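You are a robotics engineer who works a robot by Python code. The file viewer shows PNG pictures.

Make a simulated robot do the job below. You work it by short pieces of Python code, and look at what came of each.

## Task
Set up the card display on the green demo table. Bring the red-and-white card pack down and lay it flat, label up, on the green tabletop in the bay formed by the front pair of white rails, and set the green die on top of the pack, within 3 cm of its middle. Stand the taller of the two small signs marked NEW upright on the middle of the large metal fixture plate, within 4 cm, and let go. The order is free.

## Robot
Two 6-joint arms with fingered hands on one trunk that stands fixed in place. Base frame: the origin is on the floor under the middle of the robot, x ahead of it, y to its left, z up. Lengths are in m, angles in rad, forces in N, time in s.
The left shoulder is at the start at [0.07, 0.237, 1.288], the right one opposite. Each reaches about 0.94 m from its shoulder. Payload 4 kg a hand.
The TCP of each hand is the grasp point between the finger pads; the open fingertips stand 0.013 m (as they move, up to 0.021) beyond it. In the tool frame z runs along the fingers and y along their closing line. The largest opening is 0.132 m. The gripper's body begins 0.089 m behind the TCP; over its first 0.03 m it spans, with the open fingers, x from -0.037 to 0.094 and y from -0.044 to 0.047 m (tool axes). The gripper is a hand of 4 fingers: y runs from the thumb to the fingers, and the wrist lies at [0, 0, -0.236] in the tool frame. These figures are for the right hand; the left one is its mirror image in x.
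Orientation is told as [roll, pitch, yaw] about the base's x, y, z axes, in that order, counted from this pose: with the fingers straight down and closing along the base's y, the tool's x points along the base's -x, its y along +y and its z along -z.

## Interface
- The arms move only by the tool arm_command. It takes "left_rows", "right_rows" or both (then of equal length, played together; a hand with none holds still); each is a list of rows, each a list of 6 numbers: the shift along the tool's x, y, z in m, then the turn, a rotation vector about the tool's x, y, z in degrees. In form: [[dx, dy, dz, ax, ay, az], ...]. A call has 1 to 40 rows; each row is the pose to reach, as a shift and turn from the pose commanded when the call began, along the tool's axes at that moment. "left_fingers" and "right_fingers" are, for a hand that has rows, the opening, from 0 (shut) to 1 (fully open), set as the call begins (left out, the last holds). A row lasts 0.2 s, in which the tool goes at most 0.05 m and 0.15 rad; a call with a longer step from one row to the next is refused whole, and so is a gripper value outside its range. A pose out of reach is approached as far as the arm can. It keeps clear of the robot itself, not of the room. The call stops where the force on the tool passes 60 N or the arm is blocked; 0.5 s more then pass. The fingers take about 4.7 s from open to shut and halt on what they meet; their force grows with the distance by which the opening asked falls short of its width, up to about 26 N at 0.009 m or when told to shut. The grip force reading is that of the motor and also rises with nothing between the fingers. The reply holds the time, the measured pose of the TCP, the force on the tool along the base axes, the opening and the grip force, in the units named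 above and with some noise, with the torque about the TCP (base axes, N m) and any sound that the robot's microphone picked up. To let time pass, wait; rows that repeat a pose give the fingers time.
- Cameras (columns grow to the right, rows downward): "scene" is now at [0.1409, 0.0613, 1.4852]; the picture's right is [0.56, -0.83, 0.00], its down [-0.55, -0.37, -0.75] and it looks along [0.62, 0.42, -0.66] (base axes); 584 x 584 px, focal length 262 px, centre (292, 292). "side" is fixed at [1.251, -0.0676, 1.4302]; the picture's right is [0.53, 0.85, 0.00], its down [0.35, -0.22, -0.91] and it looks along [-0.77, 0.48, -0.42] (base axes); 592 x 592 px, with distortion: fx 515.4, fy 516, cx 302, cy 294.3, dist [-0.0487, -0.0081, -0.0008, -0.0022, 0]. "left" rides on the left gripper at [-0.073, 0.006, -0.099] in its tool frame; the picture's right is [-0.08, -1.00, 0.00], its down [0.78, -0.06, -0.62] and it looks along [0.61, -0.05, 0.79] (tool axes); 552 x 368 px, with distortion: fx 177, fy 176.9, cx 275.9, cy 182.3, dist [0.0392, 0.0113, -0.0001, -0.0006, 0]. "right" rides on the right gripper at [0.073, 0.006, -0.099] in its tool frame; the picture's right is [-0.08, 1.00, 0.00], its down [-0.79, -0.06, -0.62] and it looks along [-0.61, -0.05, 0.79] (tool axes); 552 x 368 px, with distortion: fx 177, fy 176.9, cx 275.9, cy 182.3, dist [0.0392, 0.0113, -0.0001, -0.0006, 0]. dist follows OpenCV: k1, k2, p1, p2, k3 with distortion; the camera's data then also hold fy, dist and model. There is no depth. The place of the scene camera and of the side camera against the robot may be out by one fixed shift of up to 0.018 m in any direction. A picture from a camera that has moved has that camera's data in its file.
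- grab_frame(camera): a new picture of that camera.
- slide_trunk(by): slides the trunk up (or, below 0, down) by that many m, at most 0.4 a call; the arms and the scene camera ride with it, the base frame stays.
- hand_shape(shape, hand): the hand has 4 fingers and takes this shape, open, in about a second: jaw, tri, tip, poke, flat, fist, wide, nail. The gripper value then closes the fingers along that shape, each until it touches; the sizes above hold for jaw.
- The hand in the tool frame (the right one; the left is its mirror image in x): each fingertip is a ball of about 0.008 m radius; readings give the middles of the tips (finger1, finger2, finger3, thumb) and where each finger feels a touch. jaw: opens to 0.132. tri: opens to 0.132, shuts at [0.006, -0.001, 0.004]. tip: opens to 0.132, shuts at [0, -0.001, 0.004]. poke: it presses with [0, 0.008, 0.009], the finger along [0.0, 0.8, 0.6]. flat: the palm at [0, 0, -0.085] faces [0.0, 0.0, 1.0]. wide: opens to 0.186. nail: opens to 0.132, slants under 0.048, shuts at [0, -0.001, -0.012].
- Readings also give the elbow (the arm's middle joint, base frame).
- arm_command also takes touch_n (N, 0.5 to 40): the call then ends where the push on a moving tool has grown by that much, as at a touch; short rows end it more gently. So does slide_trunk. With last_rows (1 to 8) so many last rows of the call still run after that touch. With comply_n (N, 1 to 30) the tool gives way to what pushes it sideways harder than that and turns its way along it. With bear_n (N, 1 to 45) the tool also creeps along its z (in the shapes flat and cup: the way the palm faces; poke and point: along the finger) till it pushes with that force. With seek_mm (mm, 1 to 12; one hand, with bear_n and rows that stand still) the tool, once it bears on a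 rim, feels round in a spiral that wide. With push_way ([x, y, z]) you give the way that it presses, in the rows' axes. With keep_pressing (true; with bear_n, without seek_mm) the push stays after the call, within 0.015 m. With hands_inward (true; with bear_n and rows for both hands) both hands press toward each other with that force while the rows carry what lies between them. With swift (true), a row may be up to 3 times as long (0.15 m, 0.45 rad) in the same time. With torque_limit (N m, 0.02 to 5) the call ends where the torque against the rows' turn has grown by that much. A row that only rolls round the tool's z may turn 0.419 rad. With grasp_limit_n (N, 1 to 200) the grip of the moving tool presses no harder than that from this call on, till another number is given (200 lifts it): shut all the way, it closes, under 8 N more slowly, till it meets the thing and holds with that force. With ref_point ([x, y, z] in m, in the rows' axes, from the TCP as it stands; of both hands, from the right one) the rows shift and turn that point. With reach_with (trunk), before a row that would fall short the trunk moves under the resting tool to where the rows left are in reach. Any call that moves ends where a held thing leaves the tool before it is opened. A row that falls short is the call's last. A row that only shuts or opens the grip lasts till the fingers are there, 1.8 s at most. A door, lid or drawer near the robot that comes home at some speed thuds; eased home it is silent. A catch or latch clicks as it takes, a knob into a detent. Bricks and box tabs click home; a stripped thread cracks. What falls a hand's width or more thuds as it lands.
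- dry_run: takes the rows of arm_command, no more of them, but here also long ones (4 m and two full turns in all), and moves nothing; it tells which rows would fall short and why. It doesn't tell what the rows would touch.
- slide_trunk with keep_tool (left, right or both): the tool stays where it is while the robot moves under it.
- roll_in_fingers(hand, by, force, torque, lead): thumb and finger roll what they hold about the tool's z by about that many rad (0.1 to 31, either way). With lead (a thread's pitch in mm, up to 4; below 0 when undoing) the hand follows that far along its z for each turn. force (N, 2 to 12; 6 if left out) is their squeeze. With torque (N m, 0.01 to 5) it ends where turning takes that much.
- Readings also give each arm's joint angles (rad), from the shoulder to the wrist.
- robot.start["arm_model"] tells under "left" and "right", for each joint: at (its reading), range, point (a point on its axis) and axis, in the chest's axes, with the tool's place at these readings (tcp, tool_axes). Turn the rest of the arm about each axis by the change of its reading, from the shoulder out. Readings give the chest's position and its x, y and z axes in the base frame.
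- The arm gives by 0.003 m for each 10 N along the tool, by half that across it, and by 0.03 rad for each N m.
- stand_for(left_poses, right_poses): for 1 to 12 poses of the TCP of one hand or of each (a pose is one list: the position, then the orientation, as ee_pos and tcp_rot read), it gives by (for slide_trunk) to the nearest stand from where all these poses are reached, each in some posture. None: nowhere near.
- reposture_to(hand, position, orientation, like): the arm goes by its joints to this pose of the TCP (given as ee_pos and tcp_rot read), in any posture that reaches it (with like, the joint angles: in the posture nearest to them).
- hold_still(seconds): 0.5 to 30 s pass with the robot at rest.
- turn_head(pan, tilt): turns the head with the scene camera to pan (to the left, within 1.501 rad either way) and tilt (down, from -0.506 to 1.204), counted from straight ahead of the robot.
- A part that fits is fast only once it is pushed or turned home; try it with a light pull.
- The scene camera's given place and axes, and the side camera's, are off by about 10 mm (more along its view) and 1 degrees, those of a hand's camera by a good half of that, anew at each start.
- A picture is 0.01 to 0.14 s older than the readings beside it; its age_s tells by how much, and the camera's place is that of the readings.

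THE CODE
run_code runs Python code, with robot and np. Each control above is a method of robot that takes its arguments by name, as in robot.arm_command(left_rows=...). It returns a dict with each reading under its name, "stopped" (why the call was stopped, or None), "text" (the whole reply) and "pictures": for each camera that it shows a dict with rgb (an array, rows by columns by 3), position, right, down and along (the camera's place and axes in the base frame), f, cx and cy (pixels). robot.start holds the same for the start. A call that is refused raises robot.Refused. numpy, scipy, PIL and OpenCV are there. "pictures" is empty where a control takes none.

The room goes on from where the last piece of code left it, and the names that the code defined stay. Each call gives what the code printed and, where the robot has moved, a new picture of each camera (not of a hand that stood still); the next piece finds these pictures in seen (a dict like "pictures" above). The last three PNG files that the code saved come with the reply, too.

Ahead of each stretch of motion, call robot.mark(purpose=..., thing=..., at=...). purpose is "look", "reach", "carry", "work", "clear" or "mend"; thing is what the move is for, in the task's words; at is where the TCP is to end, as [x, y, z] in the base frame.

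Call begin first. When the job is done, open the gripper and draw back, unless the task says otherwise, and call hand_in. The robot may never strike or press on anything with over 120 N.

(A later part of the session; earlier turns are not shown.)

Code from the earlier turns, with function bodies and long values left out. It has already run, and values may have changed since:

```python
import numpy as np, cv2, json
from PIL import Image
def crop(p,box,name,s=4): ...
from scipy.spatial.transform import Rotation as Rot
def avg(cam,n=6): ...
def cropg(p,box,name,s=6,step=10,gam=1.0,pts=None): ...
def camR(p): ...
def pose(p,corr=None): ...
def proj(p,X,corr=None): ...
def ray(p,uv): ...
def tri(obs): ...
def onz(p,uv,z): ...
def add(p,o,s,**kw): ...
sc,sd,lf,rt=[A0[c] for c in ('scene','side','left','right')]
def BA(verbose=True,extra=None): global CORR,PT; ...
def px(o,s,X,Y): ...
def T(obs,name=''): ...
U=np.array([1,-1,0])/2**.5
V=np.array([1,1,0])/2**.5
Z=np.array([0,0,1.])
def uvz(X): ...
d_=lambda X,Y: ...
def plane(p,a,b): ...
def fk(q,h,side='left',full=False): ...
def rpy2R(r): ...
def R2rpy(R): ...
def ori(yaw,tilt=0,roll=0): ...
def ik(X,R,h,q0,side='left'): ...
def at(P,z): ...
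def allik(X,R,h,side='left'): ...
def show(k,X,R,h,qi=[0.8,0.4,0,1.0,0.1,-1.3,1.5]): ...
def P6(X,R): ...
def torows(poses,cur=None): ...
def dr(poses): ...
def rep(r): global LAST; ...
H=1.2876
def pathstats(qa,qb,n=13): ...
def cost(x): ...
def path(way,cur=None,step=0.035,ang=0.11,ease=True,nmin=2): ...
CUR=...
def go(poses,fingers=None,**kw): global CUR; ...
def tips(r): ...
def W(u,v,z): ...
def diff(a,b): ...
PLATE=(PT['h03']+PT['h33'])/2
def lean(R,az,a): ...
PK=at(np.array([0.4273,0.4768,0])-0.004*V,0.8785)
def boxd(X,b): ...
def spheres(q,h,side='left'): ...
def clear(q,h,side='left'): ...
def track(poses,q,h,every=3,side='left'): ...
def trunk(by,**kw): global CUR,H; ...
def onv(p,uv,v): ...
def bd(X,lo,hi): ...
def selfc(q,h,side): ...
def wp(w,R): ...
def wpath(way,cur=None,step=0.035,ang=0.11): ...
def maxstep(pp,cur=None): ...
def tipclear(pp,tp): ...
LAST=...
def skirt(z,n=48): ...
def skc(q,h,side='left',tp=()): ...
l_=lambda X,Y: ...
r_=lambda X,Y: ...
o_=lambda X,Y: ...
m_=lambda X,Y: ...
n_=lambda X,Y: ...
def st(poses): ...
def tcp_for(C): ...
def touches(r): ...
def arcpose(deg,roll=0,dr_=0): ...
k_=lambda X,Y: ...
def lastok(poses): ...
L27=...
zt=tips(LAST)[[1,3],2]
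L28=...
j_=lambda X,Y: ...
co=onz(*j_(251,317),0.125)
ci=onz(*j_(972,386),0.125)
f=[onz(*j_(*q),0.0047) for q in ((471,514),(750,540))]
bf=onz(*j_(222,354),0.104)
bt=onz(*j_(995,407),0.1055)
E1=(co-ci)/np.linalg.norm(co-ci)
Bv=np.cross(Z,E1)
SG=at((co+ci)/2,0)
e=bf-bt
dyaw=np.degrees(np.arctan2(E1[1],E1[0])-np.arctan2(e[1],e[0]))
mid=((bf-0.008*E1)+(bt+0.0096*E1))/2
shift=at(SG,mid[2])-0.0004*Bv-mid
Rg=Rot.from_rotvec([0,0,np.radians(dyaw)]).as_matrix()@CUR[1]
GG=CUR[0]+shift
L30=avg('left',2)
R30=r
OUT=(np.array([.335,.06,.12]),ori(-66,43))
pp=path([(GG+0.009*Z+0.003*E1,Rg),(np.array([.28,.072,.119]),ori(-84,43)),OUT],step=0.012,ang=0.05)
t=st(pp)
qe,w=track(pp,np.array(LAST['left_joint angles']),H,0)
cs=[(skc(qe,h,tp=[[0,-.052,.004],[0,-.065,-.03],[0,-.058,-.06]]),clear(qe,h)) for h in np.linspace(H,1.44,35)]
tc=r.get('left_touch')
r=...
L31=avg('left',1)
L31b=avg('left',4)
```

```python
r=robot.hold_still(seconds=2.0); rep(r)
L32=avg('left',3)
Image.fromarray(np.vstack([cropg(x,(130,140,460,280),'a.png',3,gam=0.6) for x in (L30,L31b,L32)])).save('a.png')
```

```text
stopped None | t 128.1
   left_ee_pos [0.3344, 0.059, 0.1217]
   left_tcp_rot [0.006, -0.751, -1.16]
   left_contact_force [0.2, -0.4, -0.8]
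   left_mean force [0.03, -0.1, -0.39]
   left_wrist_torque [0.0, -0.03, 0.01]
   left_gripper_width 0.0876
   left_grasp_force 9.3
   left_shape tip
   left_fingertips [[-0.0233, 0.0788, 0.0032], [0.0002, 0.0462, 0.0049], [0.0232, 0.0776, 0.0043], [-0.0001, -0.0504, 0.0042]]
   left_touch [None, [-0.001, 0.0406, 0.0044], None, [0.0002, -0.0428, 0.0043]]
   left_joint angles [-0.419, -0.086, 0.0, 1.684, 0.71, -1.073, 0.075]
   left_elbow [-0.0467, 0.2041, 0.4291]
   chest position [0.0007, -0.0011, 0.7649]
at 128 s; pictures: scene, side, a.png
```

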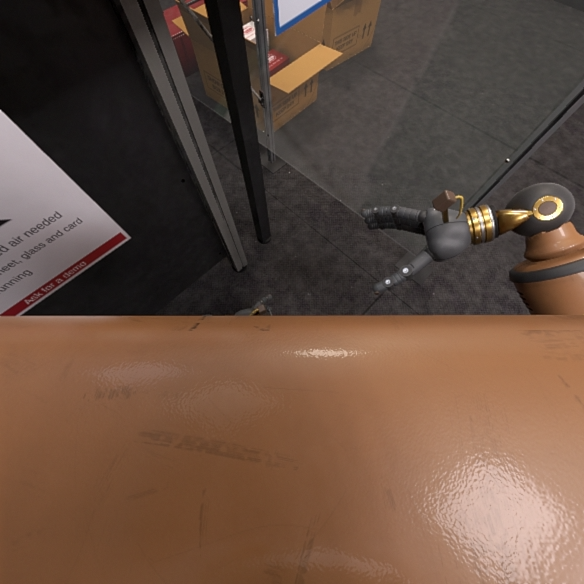

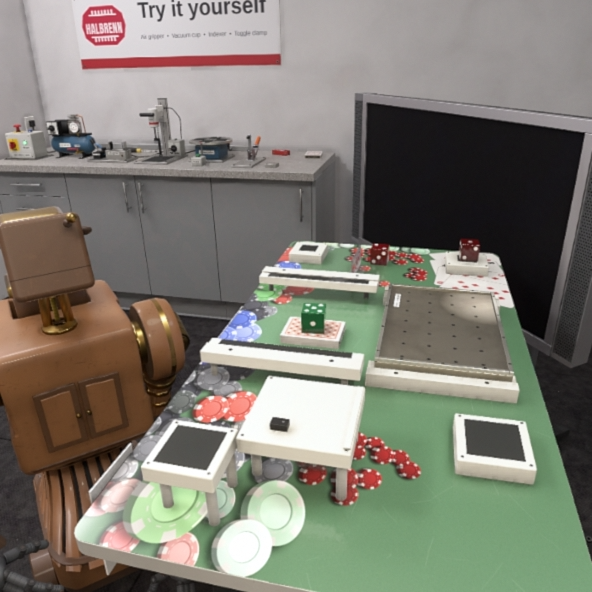

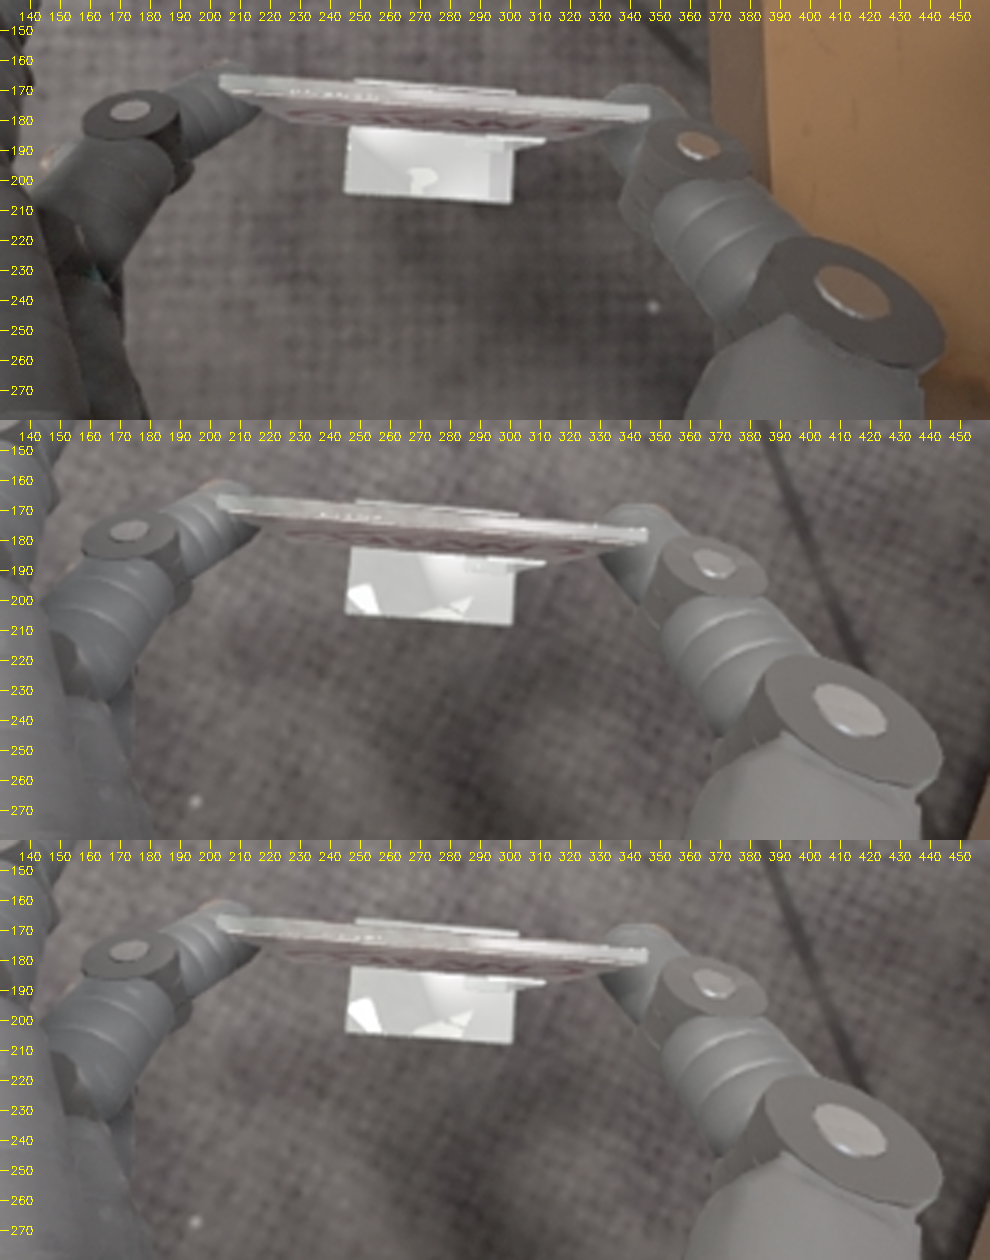

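```python
Rm=rpy2R(R30['left_tcp_rot']); Xm=np.array(R30['left_ee_pos'])
tc=touches(R30); ctr=(tc[1]+tc[3])/2
stool=Rm.T@(at(ctr,0)-Xm)
SP=[Rm.T@(at(ctr,z)+a*E1+b*Bv-Xm) for a in (-.042,.042) for b,z in ((-.025,0),(.025,0),(0,.125))]+[[-.023,.08,.004],[.023,.08,.004],[0,-.052,.004]]
Rq=ori(45,43); GQ=PLATE-Rq@stool; print(GQ,stool)
qn=np.array(LAST['left_joint angles'])
for HT in (1.40,1.44):
    c=(CUR[0]+(HT-H)*Z,CUR[1])
    way=[(np.array([.345,.085,.93]),ori(-62,43)),(np.array([.41,.13,1.045]),ori(-45,43)),(np.array([.52,.28,1.075]),ori(-5,43)),(np.array([.58,.52,1.075]),ori(32,43)),(GQ+0.05*Z-0.012*V,Rq),(GQ+0.013*Z,Rq)]
    pp=wpath(way,cur=c,step=0.026,ang=0.09)
    print(HT,maxstep(pp,c),tipclear(pp[:-3],SP)); qe,w=track(pp,qn,HT,3)
```

```text
[0.58861084 0.68851918 1.0082793 ] [ 0.07120465 -0.00176217  0.08165503]
1.4 (np.float64(0.037092833063423675), 0.08961850272063498) (np.float64(0.02), 13, 'railR')
    0 [0.336 0.061 0.764] [-0.43 -0.08  1.72  0.71 -1.09  0.1 ] 0.0 el [-0.05  0.21  1.06] wr [0.27 0.21 0.94] 0.066 ('neck', 'poster')
    3 [0.339 0.071 0.834] [-0.48 -0.08  1.96  0.65 -1.22  0.25] 0.0 el [-0.07  0.21  1.07] wr [0.27 0.22 1.01] 0.075 ('palm', 'poster')
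    6 [0.344 0.082 0.911] [-0.5  -0.06  2.2   0.62 -1.37  0.42] 0.0 el [-0.07  0.21  1.07] wr [0.27 0.22 1.08] 0.117 ('palm', 'railR')
    9 [0.374 0.105 0.996] [-0.42 -0.01  2.4   0.58 -1.5   0.73] 0.0 el [-0.05  0.23  1.06] wr [0.28 0.23 1.17] 0.157 ('palm', 'railR')
    12 [0.421 0.14  1.049] [-0.27  0.09  2.47  0.53 -1.55  1.07] 0.0 el [0.01 0.27 1.05] wr [0.3  0.25 1.22] 0.187 ('palm', 'railR')
    15 [0.467 0.191 1.066] [-0.17  0.22  2.43  0.44 -1.51  1.38] 0.0 el [0.04 0.31 1.05] wr [0.32 0.26 1.24] 0.192 ('palm', 'railR')
    18 [0.507 0.253 1.074] [-0.09  0.36  2.37  0.36 -1.47  1.67] 0.0 el [0.07 0.36 1.06] wr [0.35 0.28 1.25] 0.163 ('elbow', 'railL')
    21 [0.542 0.332 1.075] [-0.03  0.52  2.26  0.32 -1.44  1.96] 0.0 el [0.09 0.42 1.09] wr [0.38 0.32 1.25] 0.148 ('elbow', 'railL')
    24 [0.572 0.436 1.075] [ 0.04  0.72  2.08  0.33 -1.38  2.22] 0.0 el [0.11 0.47 1.13] wr [0.42 0.38 1.25] 0.166 ('elbow', 'railL')
    27 [0.581 0.54  1.075] [ 0.07  0.87  1.89  0.37 -1.33  2.4 ] 0.0 el [0.12 0.51 1.17] wr [0.45 0.45 1.25] 0.194 ('palm', 'die')
    30 [0.581 0.645 1.067] [ 0.09  1.    1.66  0.46 -1.19  2.44] 0.0 el [0.12 0.54 1.21] wr [0.46 0.54 1.24] 0.199 ('palm', 'plate')
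    33 [0.587 0.688 1.032] [ 0.15  0.92  1.47  0.4  -1.11  2.38] 0.0 el [0.13 0.52 1.19] wr [0.47 0.57 1.2 ] 0.164 ('palm', 'plate')
    34 [0.589 0.689 1.021] [ 0.16  0.9   1.45  0.38 -1.09  2.37] 0.0 el [0.14 0.52 1.19] wr [0.47 0.57 1.19] 0.154 ('palm', 'plate')
n 35 err 0.0 jump 0.12 margin 0.05 (np.float64(0.066), 'neck', 'poster')
1.44 (np.float64(0.036493619998843256), 0.08813327757015588) (np.float64(0.02), 12, 'railR')
    0 [0.336 0.062 0.804] [-0.43 -0.08  1.71  0.71 -1.09  0.1 ] 0.0 el [-0.05  0.21  1.1 ] wr [0.27 0.21 0.98] 0.071 ('palm', 'poster')
    3 [0.341 0.074 0.872] [-0.48 -0.07  1.96  0.66 -1.21  0.26] 0.0 el [-0.07  0.21  1.11] wr [0.27 0.22 1.05] 0.096 ('palm', 'poster')
    6 [0.352 0.091 0.949] [-0.49 -0.04  2.19  0.63 -1.33  0.47] 0.0 el [-0.07  0.22  1.11] wr [0.27 0.23 1.12] 0.133 ('palm', 'railR')
    9 [0.396 0.119 1.032] [-0.39  0.03  2.37  0.56 -1.44  0.82] 0.0 el [-0.04  0.25  1.1 ] wr [0.29 0.24 1.2 ] 0.179 ('palm', 'railR')
    12 [0.442 0.161 1.058] [-0.29  0.13  2.38  0.48 -1.41  1.13] 0.0 el [-0.    0.28  1.09] wr [0.31 0.25 1.23] 0.189 ('palm', 'railR')
    15 [0.485 0.216 1.071] [-0.21  0.24  2.34  0.38 -1.37  1.44] 0.0 el [0.03 0.32 1.09] wr [0.33 0.27 1.24] 0.195 ('palm', 'railR')
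    18 [0.521 0.282 1.075] [-0.13  0.37  2.27  0.29 -1.35  1.74] 0.0 el [0.06 0.36 1.1 ] wr [0.36 0.29 1.25] 0.197 ('elbow', 'railL')
    21 [0.555 0.371 1.075] [-0.06  0.54  2.13  0.26 -1.32  2.03] 0.0 el [0.08 0.42 1.13] wr [0.4  0.34 1.25] 0.186 ('elbow', 'railL')
    24 [0.579 0.477 1.075] [ 0.02  0.71  1.95  0.27 -1.29  2.27] 0.0 el [0.11 0.47 1.17] wr [0.43 0.41 1.25] 0.194 ('palm', 'die')
    27 [0.582 0.578 1.073] [ 0.05  0.86  1.76  0.34 -1.21  2.4 ] 0.0 el [0.11 0.51 1.21] wr [0.45 0.48 1.25] 0.198 ('palm', 'die')
    30 [0.58  0.671 1.062] [ 0.1   0.92  1.52  0.39 -1.1   2.41] 0.0 el [0.12 0.52 1.23] wr [0.46 0.56 1.23] 0.194 ('palm', 'plate')
    33 [0.589 0.689 1.021] [ 0.16  0.83  1.37  0.32 -1.01  2.35] 0.0 el [0.14 0.5  1.21] wr [0.47 0.57 1.19] 0.154 ('palm', 'plate')
n 34 err 0.0 jump 0.12 margin 0.13 (np.float64(0.071), 'palm', 'poster')
at 128 s; pictures: none, as the robot has not moved
```

```python
def holding(r):
    tc=r.get('left_touch'); return bool(tc and tc[1] is not None and tc[3] is not None and not r['stopped'] and 'heard' not in r)
r=trunk(0.34)
if holding(r): r=trunk(0.33)
L33=avg('left',3)
Image.fromarray(np.vstack([cropg(x,(130,140,460,240),'a.png',3,gam=0.6) for x in (L32,L33)])).save('a.png')
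way=[(np.array([.338,.078,.97]),ori(-64,43)),(np.array([.395,.115,1.075]),ori(-48,43)),(np.array([.52,.28,1.095]),ori(-5,43)),(np.array([.58,.52,1.085]),ori(32,43)),(GQ+0.05*Z-0.012*V,Rq),(GQ+0.013*Z,Rq)]
pp=wpath(way,step=0.025,ang=0.085)
print(maxstep(pp),tipclear(pp[:-3],SP)); qe,w=track(pp,np.array(LAST['left_joint angles']),H,0); print(st(pp+[(GQ-0.005*Z,Rq)]))
```

```text
stopped None | t 132.6
   left_ee_pos [0.3347, 0.0603, 0.46]
   left_tcp_rot [0.006, -0.751, -1.16]
   left_contact_force [0.1, 0.1, -0.9]
   left_wrist_torque [-0.01, 0.0, 0.02]
   left_gripper_width 0.0876
   left_grasp_force 8.6
   left_shape tip
   left_fingertips [[-0.0233, 0.0788, 0.0032], [0.0002, 0.0462, 0.0049], [0.0232, 0.0776, 0.0043], [-0.0001, -0.0504, 0.0042]]
   left_touch [None, [0.0, 0.0404, 0.0051], None, [-0.0009, -0.0436, 0.0043]]
   left_joint angles [-0.417, -0.086, 0.0, 1.681, 0.712, -1.072, 0.073]
   left_elbow [-0.0455, 0.2092, 0.7684]
   chest position [-0.0007, 0.0006, 1.1052]
stopped None | t 137.0
   left_ee_pos [0.3362, 0.0595, 0.7891]
   left_tcp_rot [0.006, -0.751, -1.16]
   left_contact_force [0.3, -0.1, -0.8]
   left_wrist_torque [0.01, 0.0, -0.01]
   left_gripper_width 0.0876
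   left_grasp_force 9.3
   left_shape tip
   left_fingertips [[-0.0233, 0.0788, 0.0032], [0.0002, 0.0462, 0.0049], [0.0232, 0.0776, 0.0043], [-0.0001, -0.0504, 0.0042]]
   left_touch [None, [0.0002, 0.0395, 0.0053], None, [-0.0003, -0.0429, 0.0036]]
   left_joint angles [-0.417, -0.087, 0.0, 1.677, 0.712, -1.068, 0.072]
   left_elbow [-0.0449, 0.2078, 1.0963]
   chest position [0.0004, -0.0011, 1.437]
(np.float64(0.03471830694020529), 0.08444927522470032) (np.float64(0.032), 33, 'plate')
n 37 err 0.0 jump 0.11 margin 0.04 (np.float64(0.071), 'palm', 'poster')
OK
at 137 s; pictures: scene, right, left, side, a.png
```

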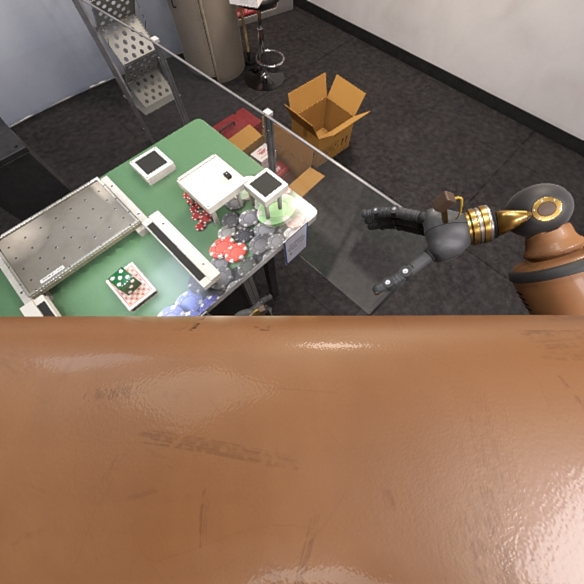

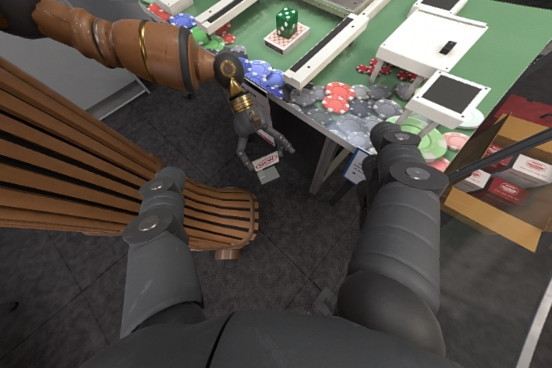

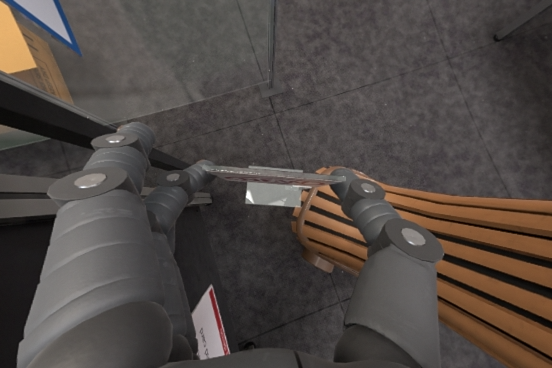

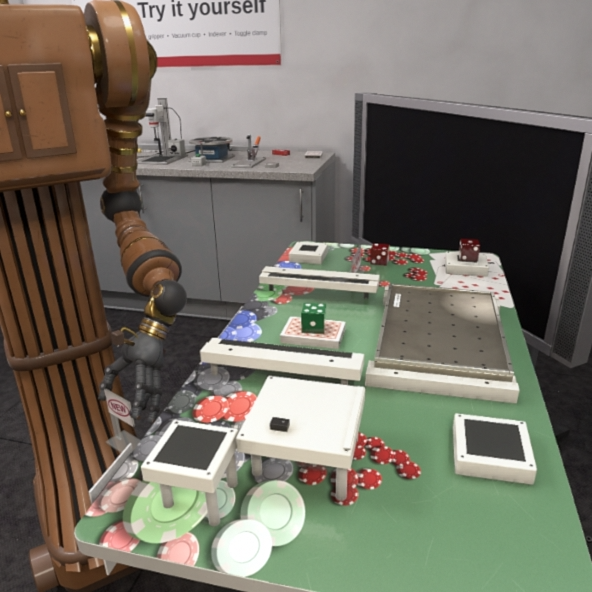

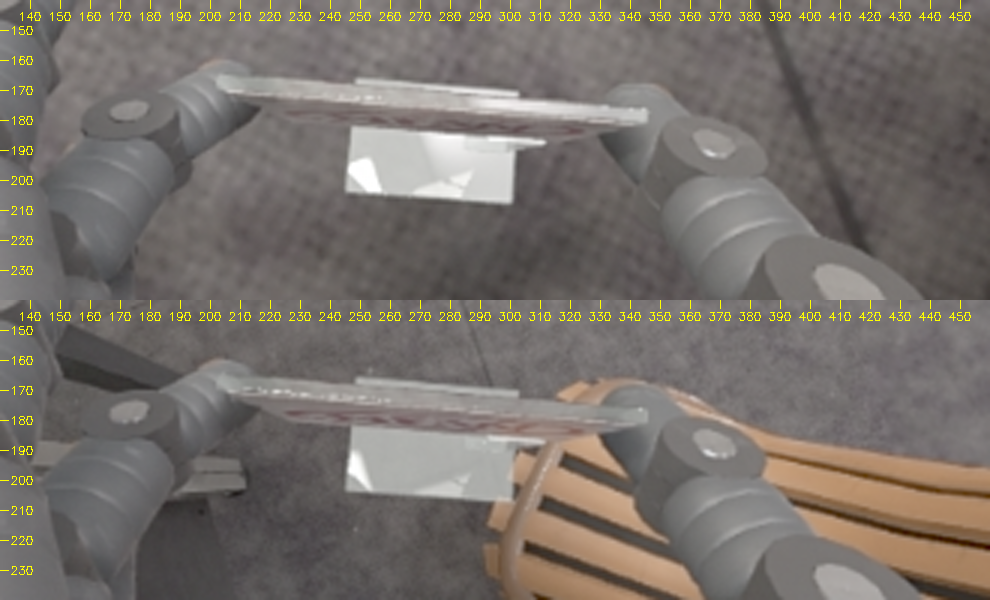

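```python
robot.mark(purpose='carry',thing='the taller NEW sign',at=[float(v) for v in GQ])
r=go(pp); print(holding(r),touches(r))
L34=avg('left',3); D34=avg('side',4)
cropg(L34,(130,80,420,280),'a.png',4,gam=0.8,pts=proj(L34,np.array([PLATE]+[PT[k] for k in PT if k[0]=='h'])))
cropg(D34,(380,235,500,355),'b.png',8,gam=0.7,pts=proj(D34,np.array([PLATE,PLATE+0.013*Z])))
```

```text
stopped None | t 144.8
   left_ee_pos [0.5901, 0.688, 1.0228]
   left_tcp_rot [-0.005, -0.757, 0.787]
   left_contact_force [0.4, -0.3, -0.6]
   left_wrist_torque [-0.02, 0.0, -0.03]
   left_gripper_width 0.0876
   left_grasp_force 8.5
   left_shape tip
   left_fingertips [[-0.0233, 0.0788, 0.0032], [0.0002, 0.0462, 0.0049], [0.0232, 0.0776, 0.0043], [-0.0001, -0.0504, 0.0042]]
   left_touch [None, [0.0002, 0.0399, 0.0047], None, [-0.0003, -0.0429, 0.0042]]
   left_joint angles [0.155, 0.841, 0.0, 1.388, 0.323, -1.016, 2.358]
   left_elbow [0.1344, 0.5034, 1.2056]
   left joints allow a turn about the tool's z of [5.236, -0.524]
   chest position [0.0007, -0.0011, 1.4367]
   aim [0.5886 0.6885 1.0213] [-0.    -0.75   0.785]
True [None, array([0.5641, 0.7184, 1.0191]), None, array([0.6226, 0.6598, 1.0201])]
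at 145 s; pictures: scene, left, side, a.png, b.png
```

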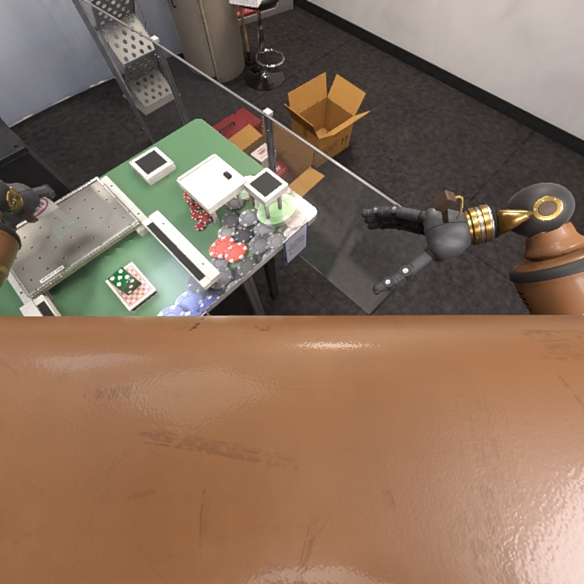

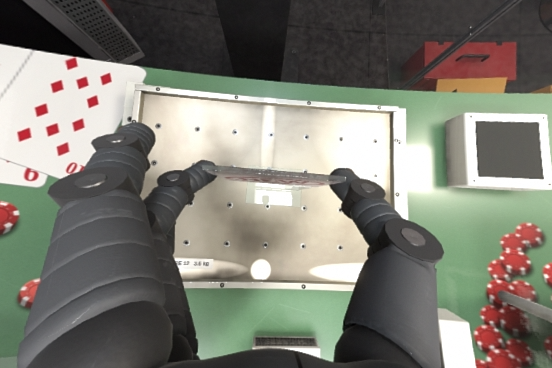

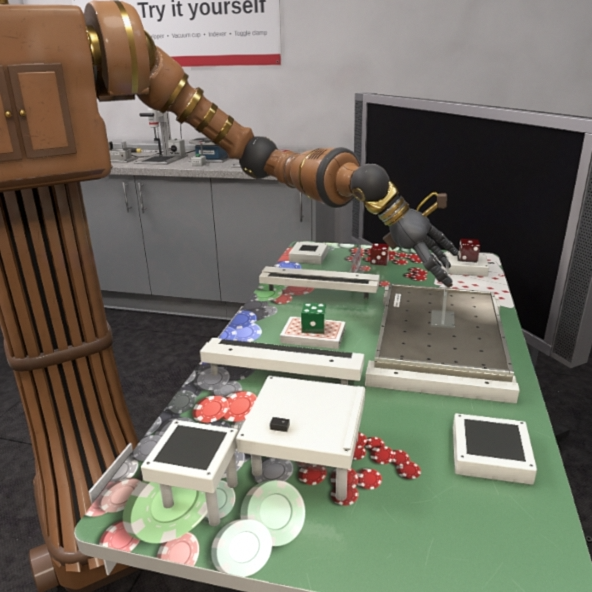

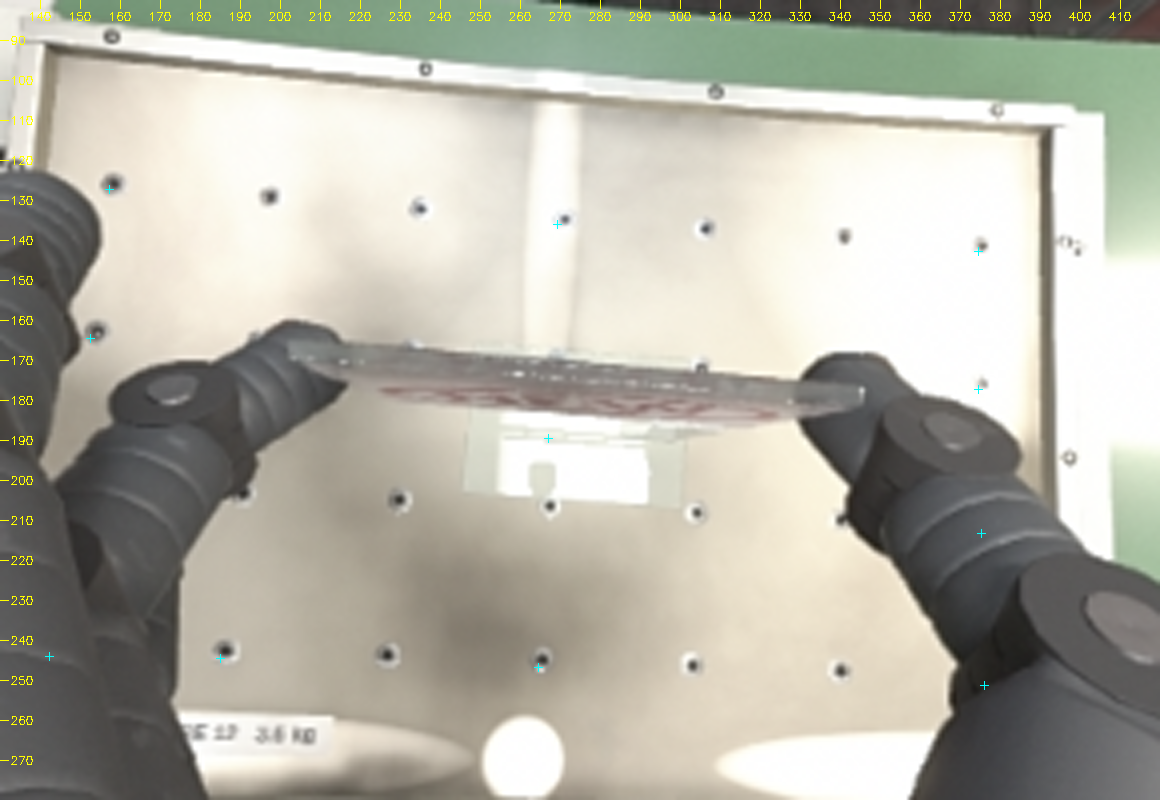

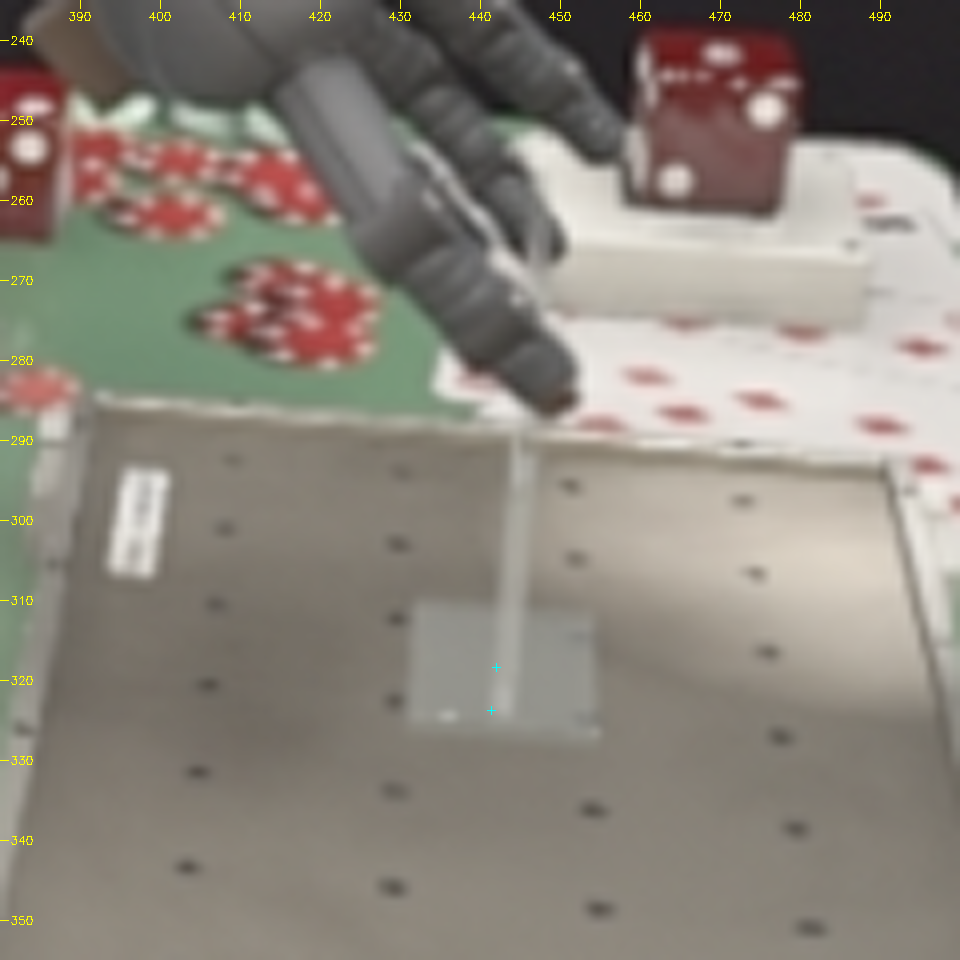

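```python
G2=GQ-0.002*U
r=go([(at(G2,z),Rq) for z in (1.017,1.0135,1.0115,1.010,1.009,1.008,1.007,1.006,1.005,1.004,1.003)],touch_n=2.0)
D35=avg('side',4); L35=avg('left',2)
cropg(D35,(380,235,500,355),'b.png',8,gam=0.7,pts=proj(D35,np.array([PLATE])))
```

```text
stopped stopped in row 10 (left hand): the force on the tool changed by as much as was asked; the commanded pose now lies on the row's line, as far along as the tool got | t 147.3
   left_ee_pos [0.5867, 0.6881, 1.0076]
   left_tcp_rot [-0.003, -0.76, 0.785]
   left_contact_force [0.2, 0.9, 1.0]
   left_wrist_torque [0.06, 0.04, -0.02]
   left_gripper_width 0.0877
   left_grasp_force 8.7
   left_shape tip
   left_fingertips [[-0.0233, 0.0788, 0.0032], [0.0002, 0.0462, 0.0049], [0.0232, 0.0776, 0.0043], [-0.0001, -0.0504, 0.0042]]
   left_touch [None, [-0.0004, 0.0398, 0.0047], None, [0.0006, -0.0435, 0.0038]]
   left_joint angles [0.15, 0.822, 0.0, 1.361, 0.305, -0.986, 2.354]
   left_elbow [0.1345, 0.4993, 1.1992]
   left joints allow a turn about the tool's z of [5.236, -0.524]
   chest position [0.0004, -0.0013, 1.4367]
  * stopped in row 10 (left hand) the force on the tool changed by as much as was asked; the commanded pose now lies on the row's line, as far along as the tool got
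   aim [0.5872 0.6899 1.003 ] [-0.    -0.75   0.785]
at 147 s; pictures: scene, left, side, b.png
```

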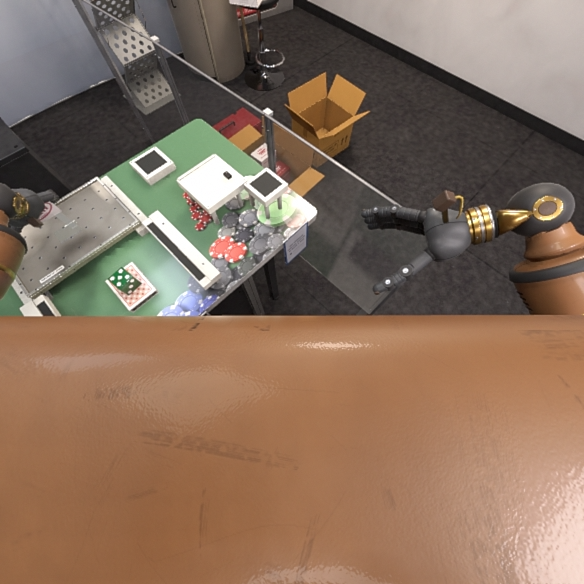

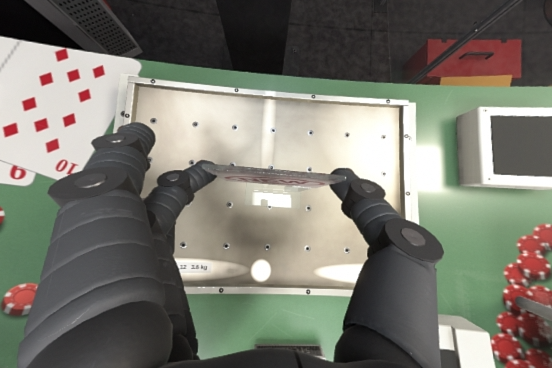

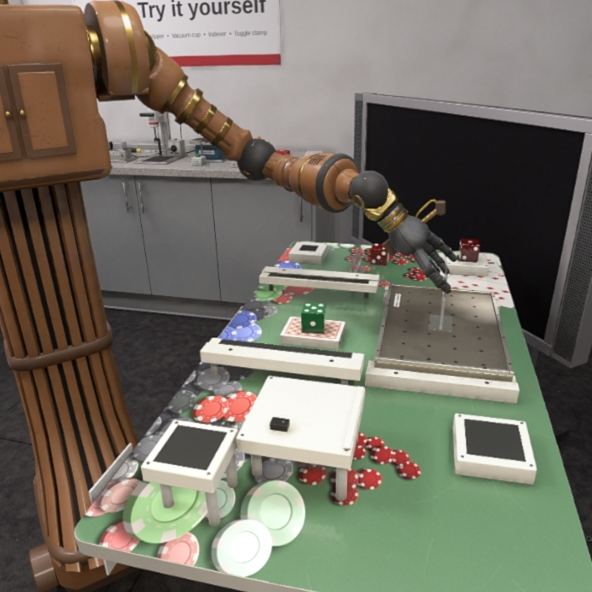

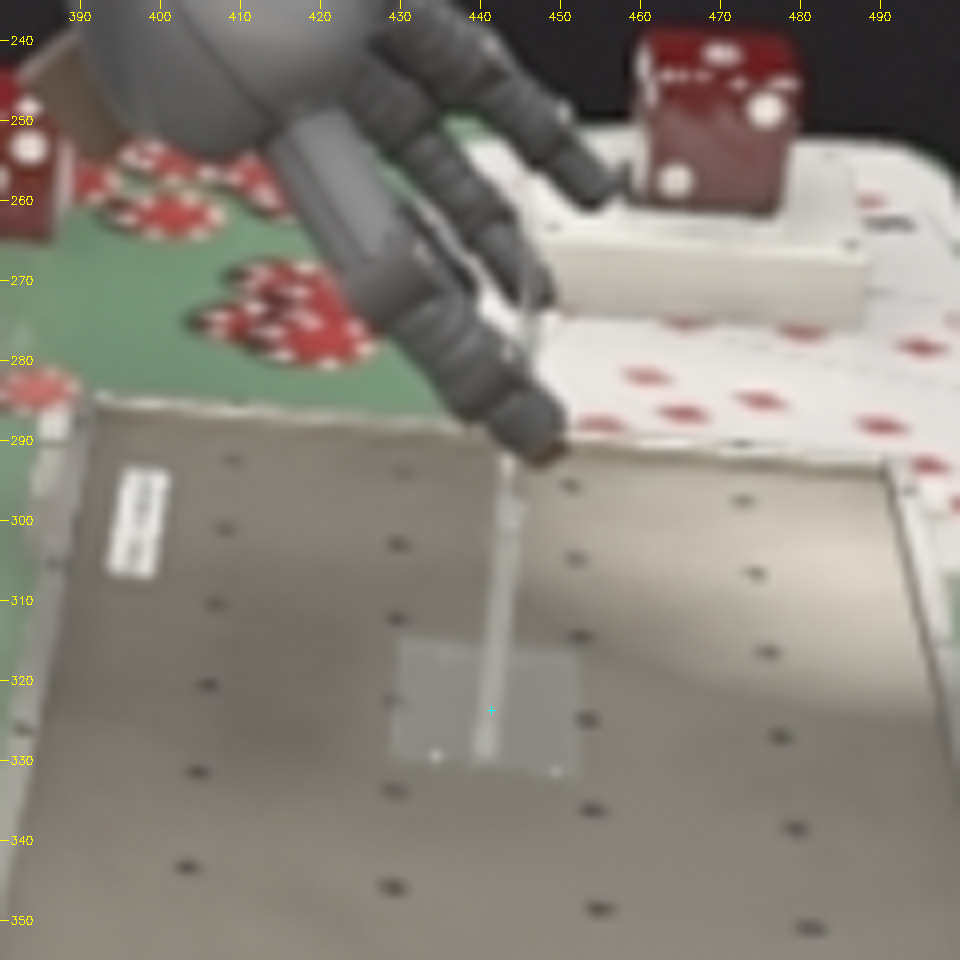

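```python
END=(CUR[0]-0.14*V+0.13*Z+0.03*U,CUR[1])
robot.mark(purpose='clear',thing='the taller NEW sign',at=[float(v) for v in END[0]])
r=go([(CUR[0],CUR[1])]*4,fingers=0.86)
if r['left_gripper_width']>0.1 and not any(t is not None for t in r.get('left_touch',[])):
    pp=path([(CUR[0]-0.045*V+0.025*Z,CUR[1]),END],step=0.025)
    t=st(pp); qe,w=track(pp,np.array(LAST['left_joint angles']),H,0); print(t)
    if t=='OK': r=go(pp,fingers=1.0)
L36=avg('left',4); D36=avg('side',6); R36=avg('right',4); C36=avg('scene',4)
cropg(D36,(250,225,520,375),'a.png',5,gam=0.8,pts=proj(D36,np.array([PLATE,PK+0.05*Z])))
Image.fromarray(diff(sd,D36)).save('b.png')
cropg(L36,(170,40,380,368),'c.png',3,gam=0.9)
```

```text
stopped None | t 149.1
   left_ee_pos [0.5868, 0.6881, 1.0071]
   left_tcp_rot [-0.005, -0.758, 0.786]
   left_contact_force [-0.7, -0.5, 0.3]
   left_mean force [-0.02, -0.04, 0.78]
   left_wrist_torque [0.0, 0.0, 0.03]
   left_gripper_width 0.1137
   left_grasp_force 0.1
   left_shape tip
   left_fingertips [[-0.0233, 0.102, -0.0123], [0.0003, 0.0657, 0.0056], [0.0225, 0.1021, -0.0119], [0.0, -0.0669, 0.0034]]
   left_joint angles [0.15, 0.822, 0.0, 1.36, 0.305, -0.984, 2.354]
   left_elbow [0.1345, 0.4993, 1.1992]
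   left joints allow a turn about the tool's z of [5.236, -0.524]
   chest position [0.0006, -0.0012, 1.4367]
  * right_mean force [-0.08, -0.05, -0.05]
   aim [0.5867 0.6881 1.0076] [-0.003 -0.76   0.785]
n 10 err 0.0008 jump 0.11 margin 0.0 (np.float64(0.143), 'palm', 'plate')
OK
stopped None | t 151.6
   left_ee_pos [0.5106, 0.5684, 1.1384]
   left_tcp_rot [0.001, -0.755, 0.782]
   left_contact_force [-0.1, -0.7, 0.7]
   left_wrist_torque [0.02, 0.02, 0.03]
   left_gripper_width 0.1321
   left_grasp_force 0.1
   left_shape tip
   left_fingertips [[-0.0233, 0.102, -0.0123], [0.0, 0.0738, 0.0057], [0.0225, 0.1021, -0.0119], [-0.0005, -0.0757, 0.0044]]
   left_joint angles [-0.234, 1.363, 0.0, 2.075, 0.525, -1.295, 2.998]
   left_elbow [0.0804, 0.5875, 1.3581]
   left joints allow a turn about the tool's z of [5.934, 0.0]
   chest position [0.0007, -0.001, 1.4367]
   aim [0.5089 0.5679 1.1376] [-0.003 -0.76   0.785]
at 152 s; pictures: scene, left, side, a.png, b.png, c.png
```

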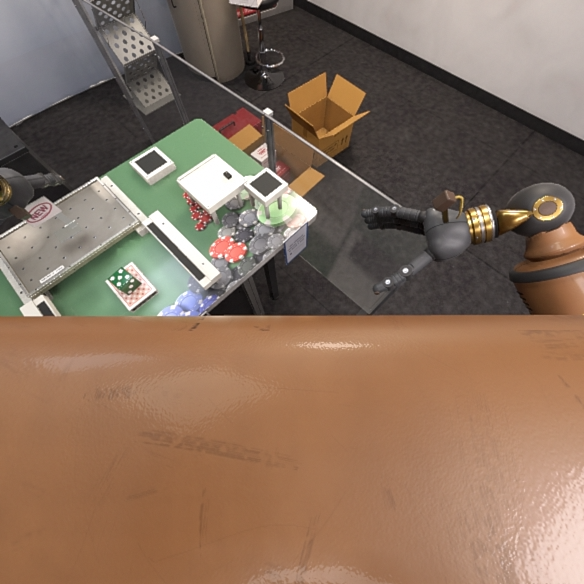

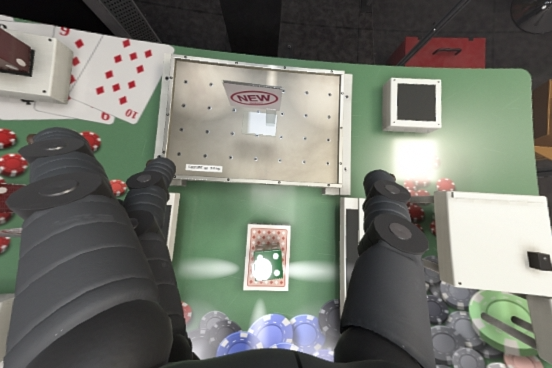

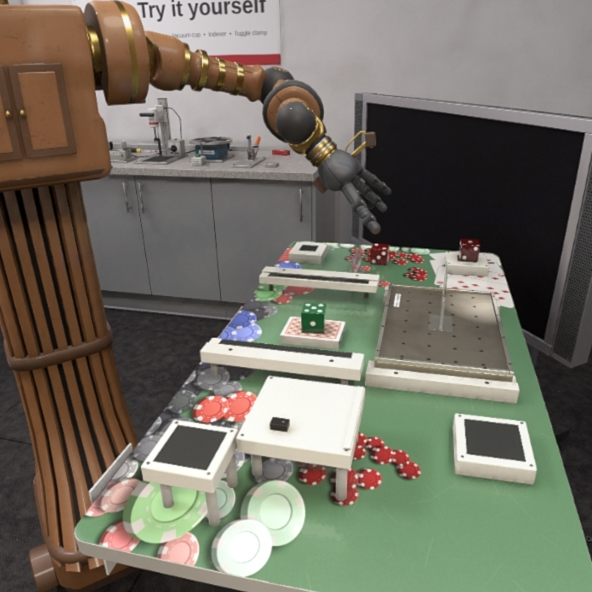

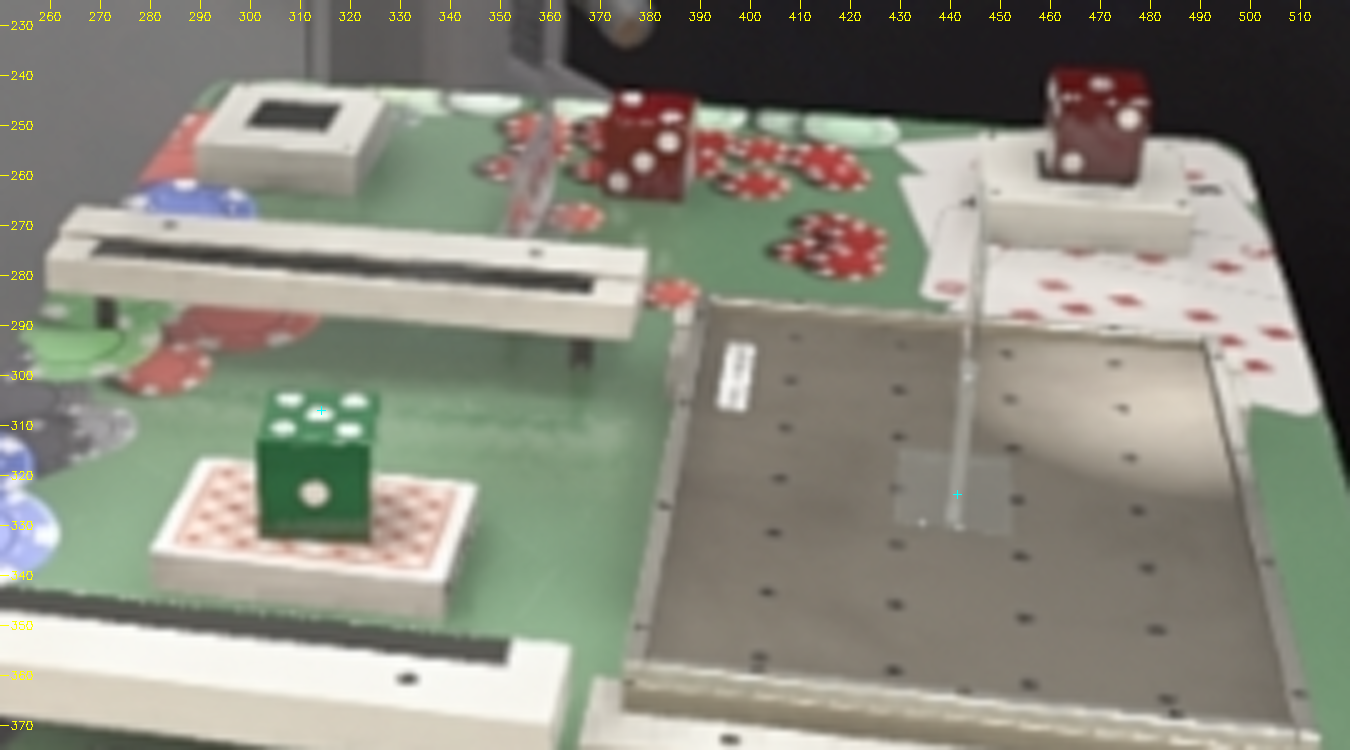

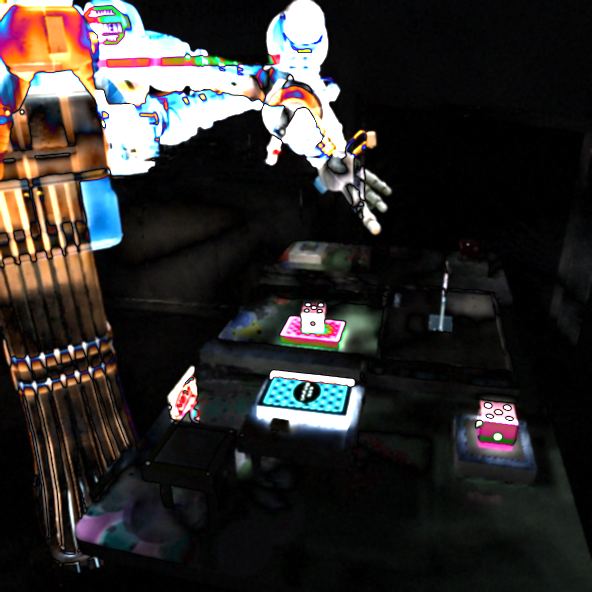

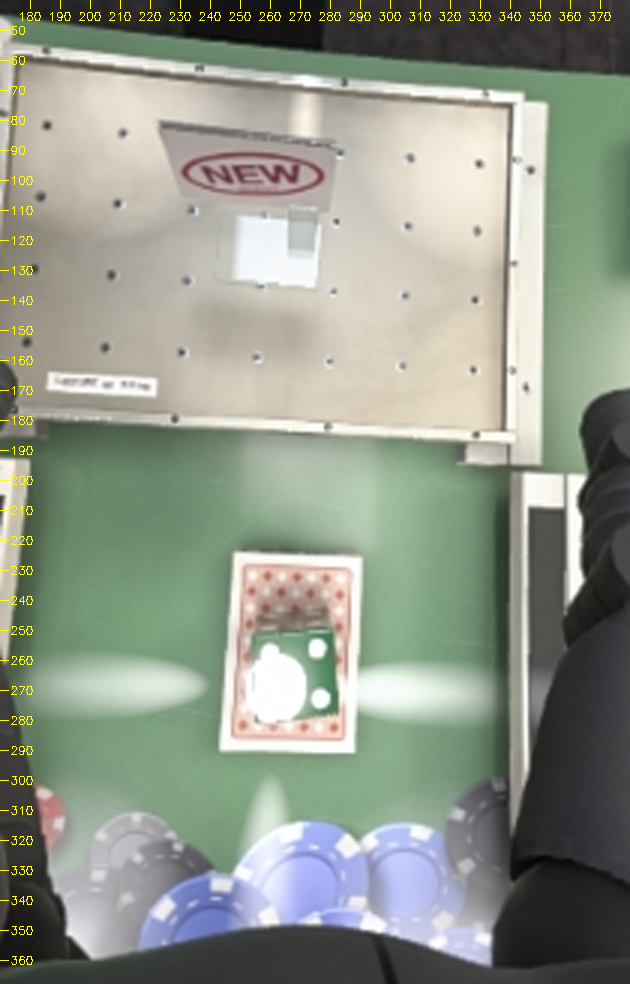

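```python
z_=lambda X,Y,z:onz(D36,px((250,225),5,X,Y),z); y_=lambda X,Y,z:onz(L36,px((170,40),3,X,Y),z)
pk=np.mean([z_(*q,0.8785) for q in ((200,459),(477,484),(446,575),(151,548))],0); dz=z_(319,414,0.9285)
print('pack',uvz(pk),'die off',np.linalg.norm((pk-dz)[:2]).round(4))
pk2=np.mean([y_(*q,0.8785) for q in ((234,551),(363,556),(354,752),(219,750))],0); d2=np.mean([y_(*q,0.9285) for q in ((251,633),(332,629),(339,714),(255,723))],0)
print('hand cam: die off',np.linalg.norm((pk2-d2)[:2]).round(4))
pl=(y_(257,357,.9)+(y_(123,133,.9)+y_(410,158,.9))/2)/2; sg=(y_(159,122,1.025)+y_(336,141,1.025))/2
print('sign off',np.linalg.norm((pl-sg)[:2]).round(4))
```

```text
pack [-0.0324  0.6344  0.8785] die off 0.0013
hand cam: die off 0.0012
sign off 0.0009
at 152 s; pictures: none, as the robot has not moved
```

Request:
hand_in()

```text
Handed in.
```

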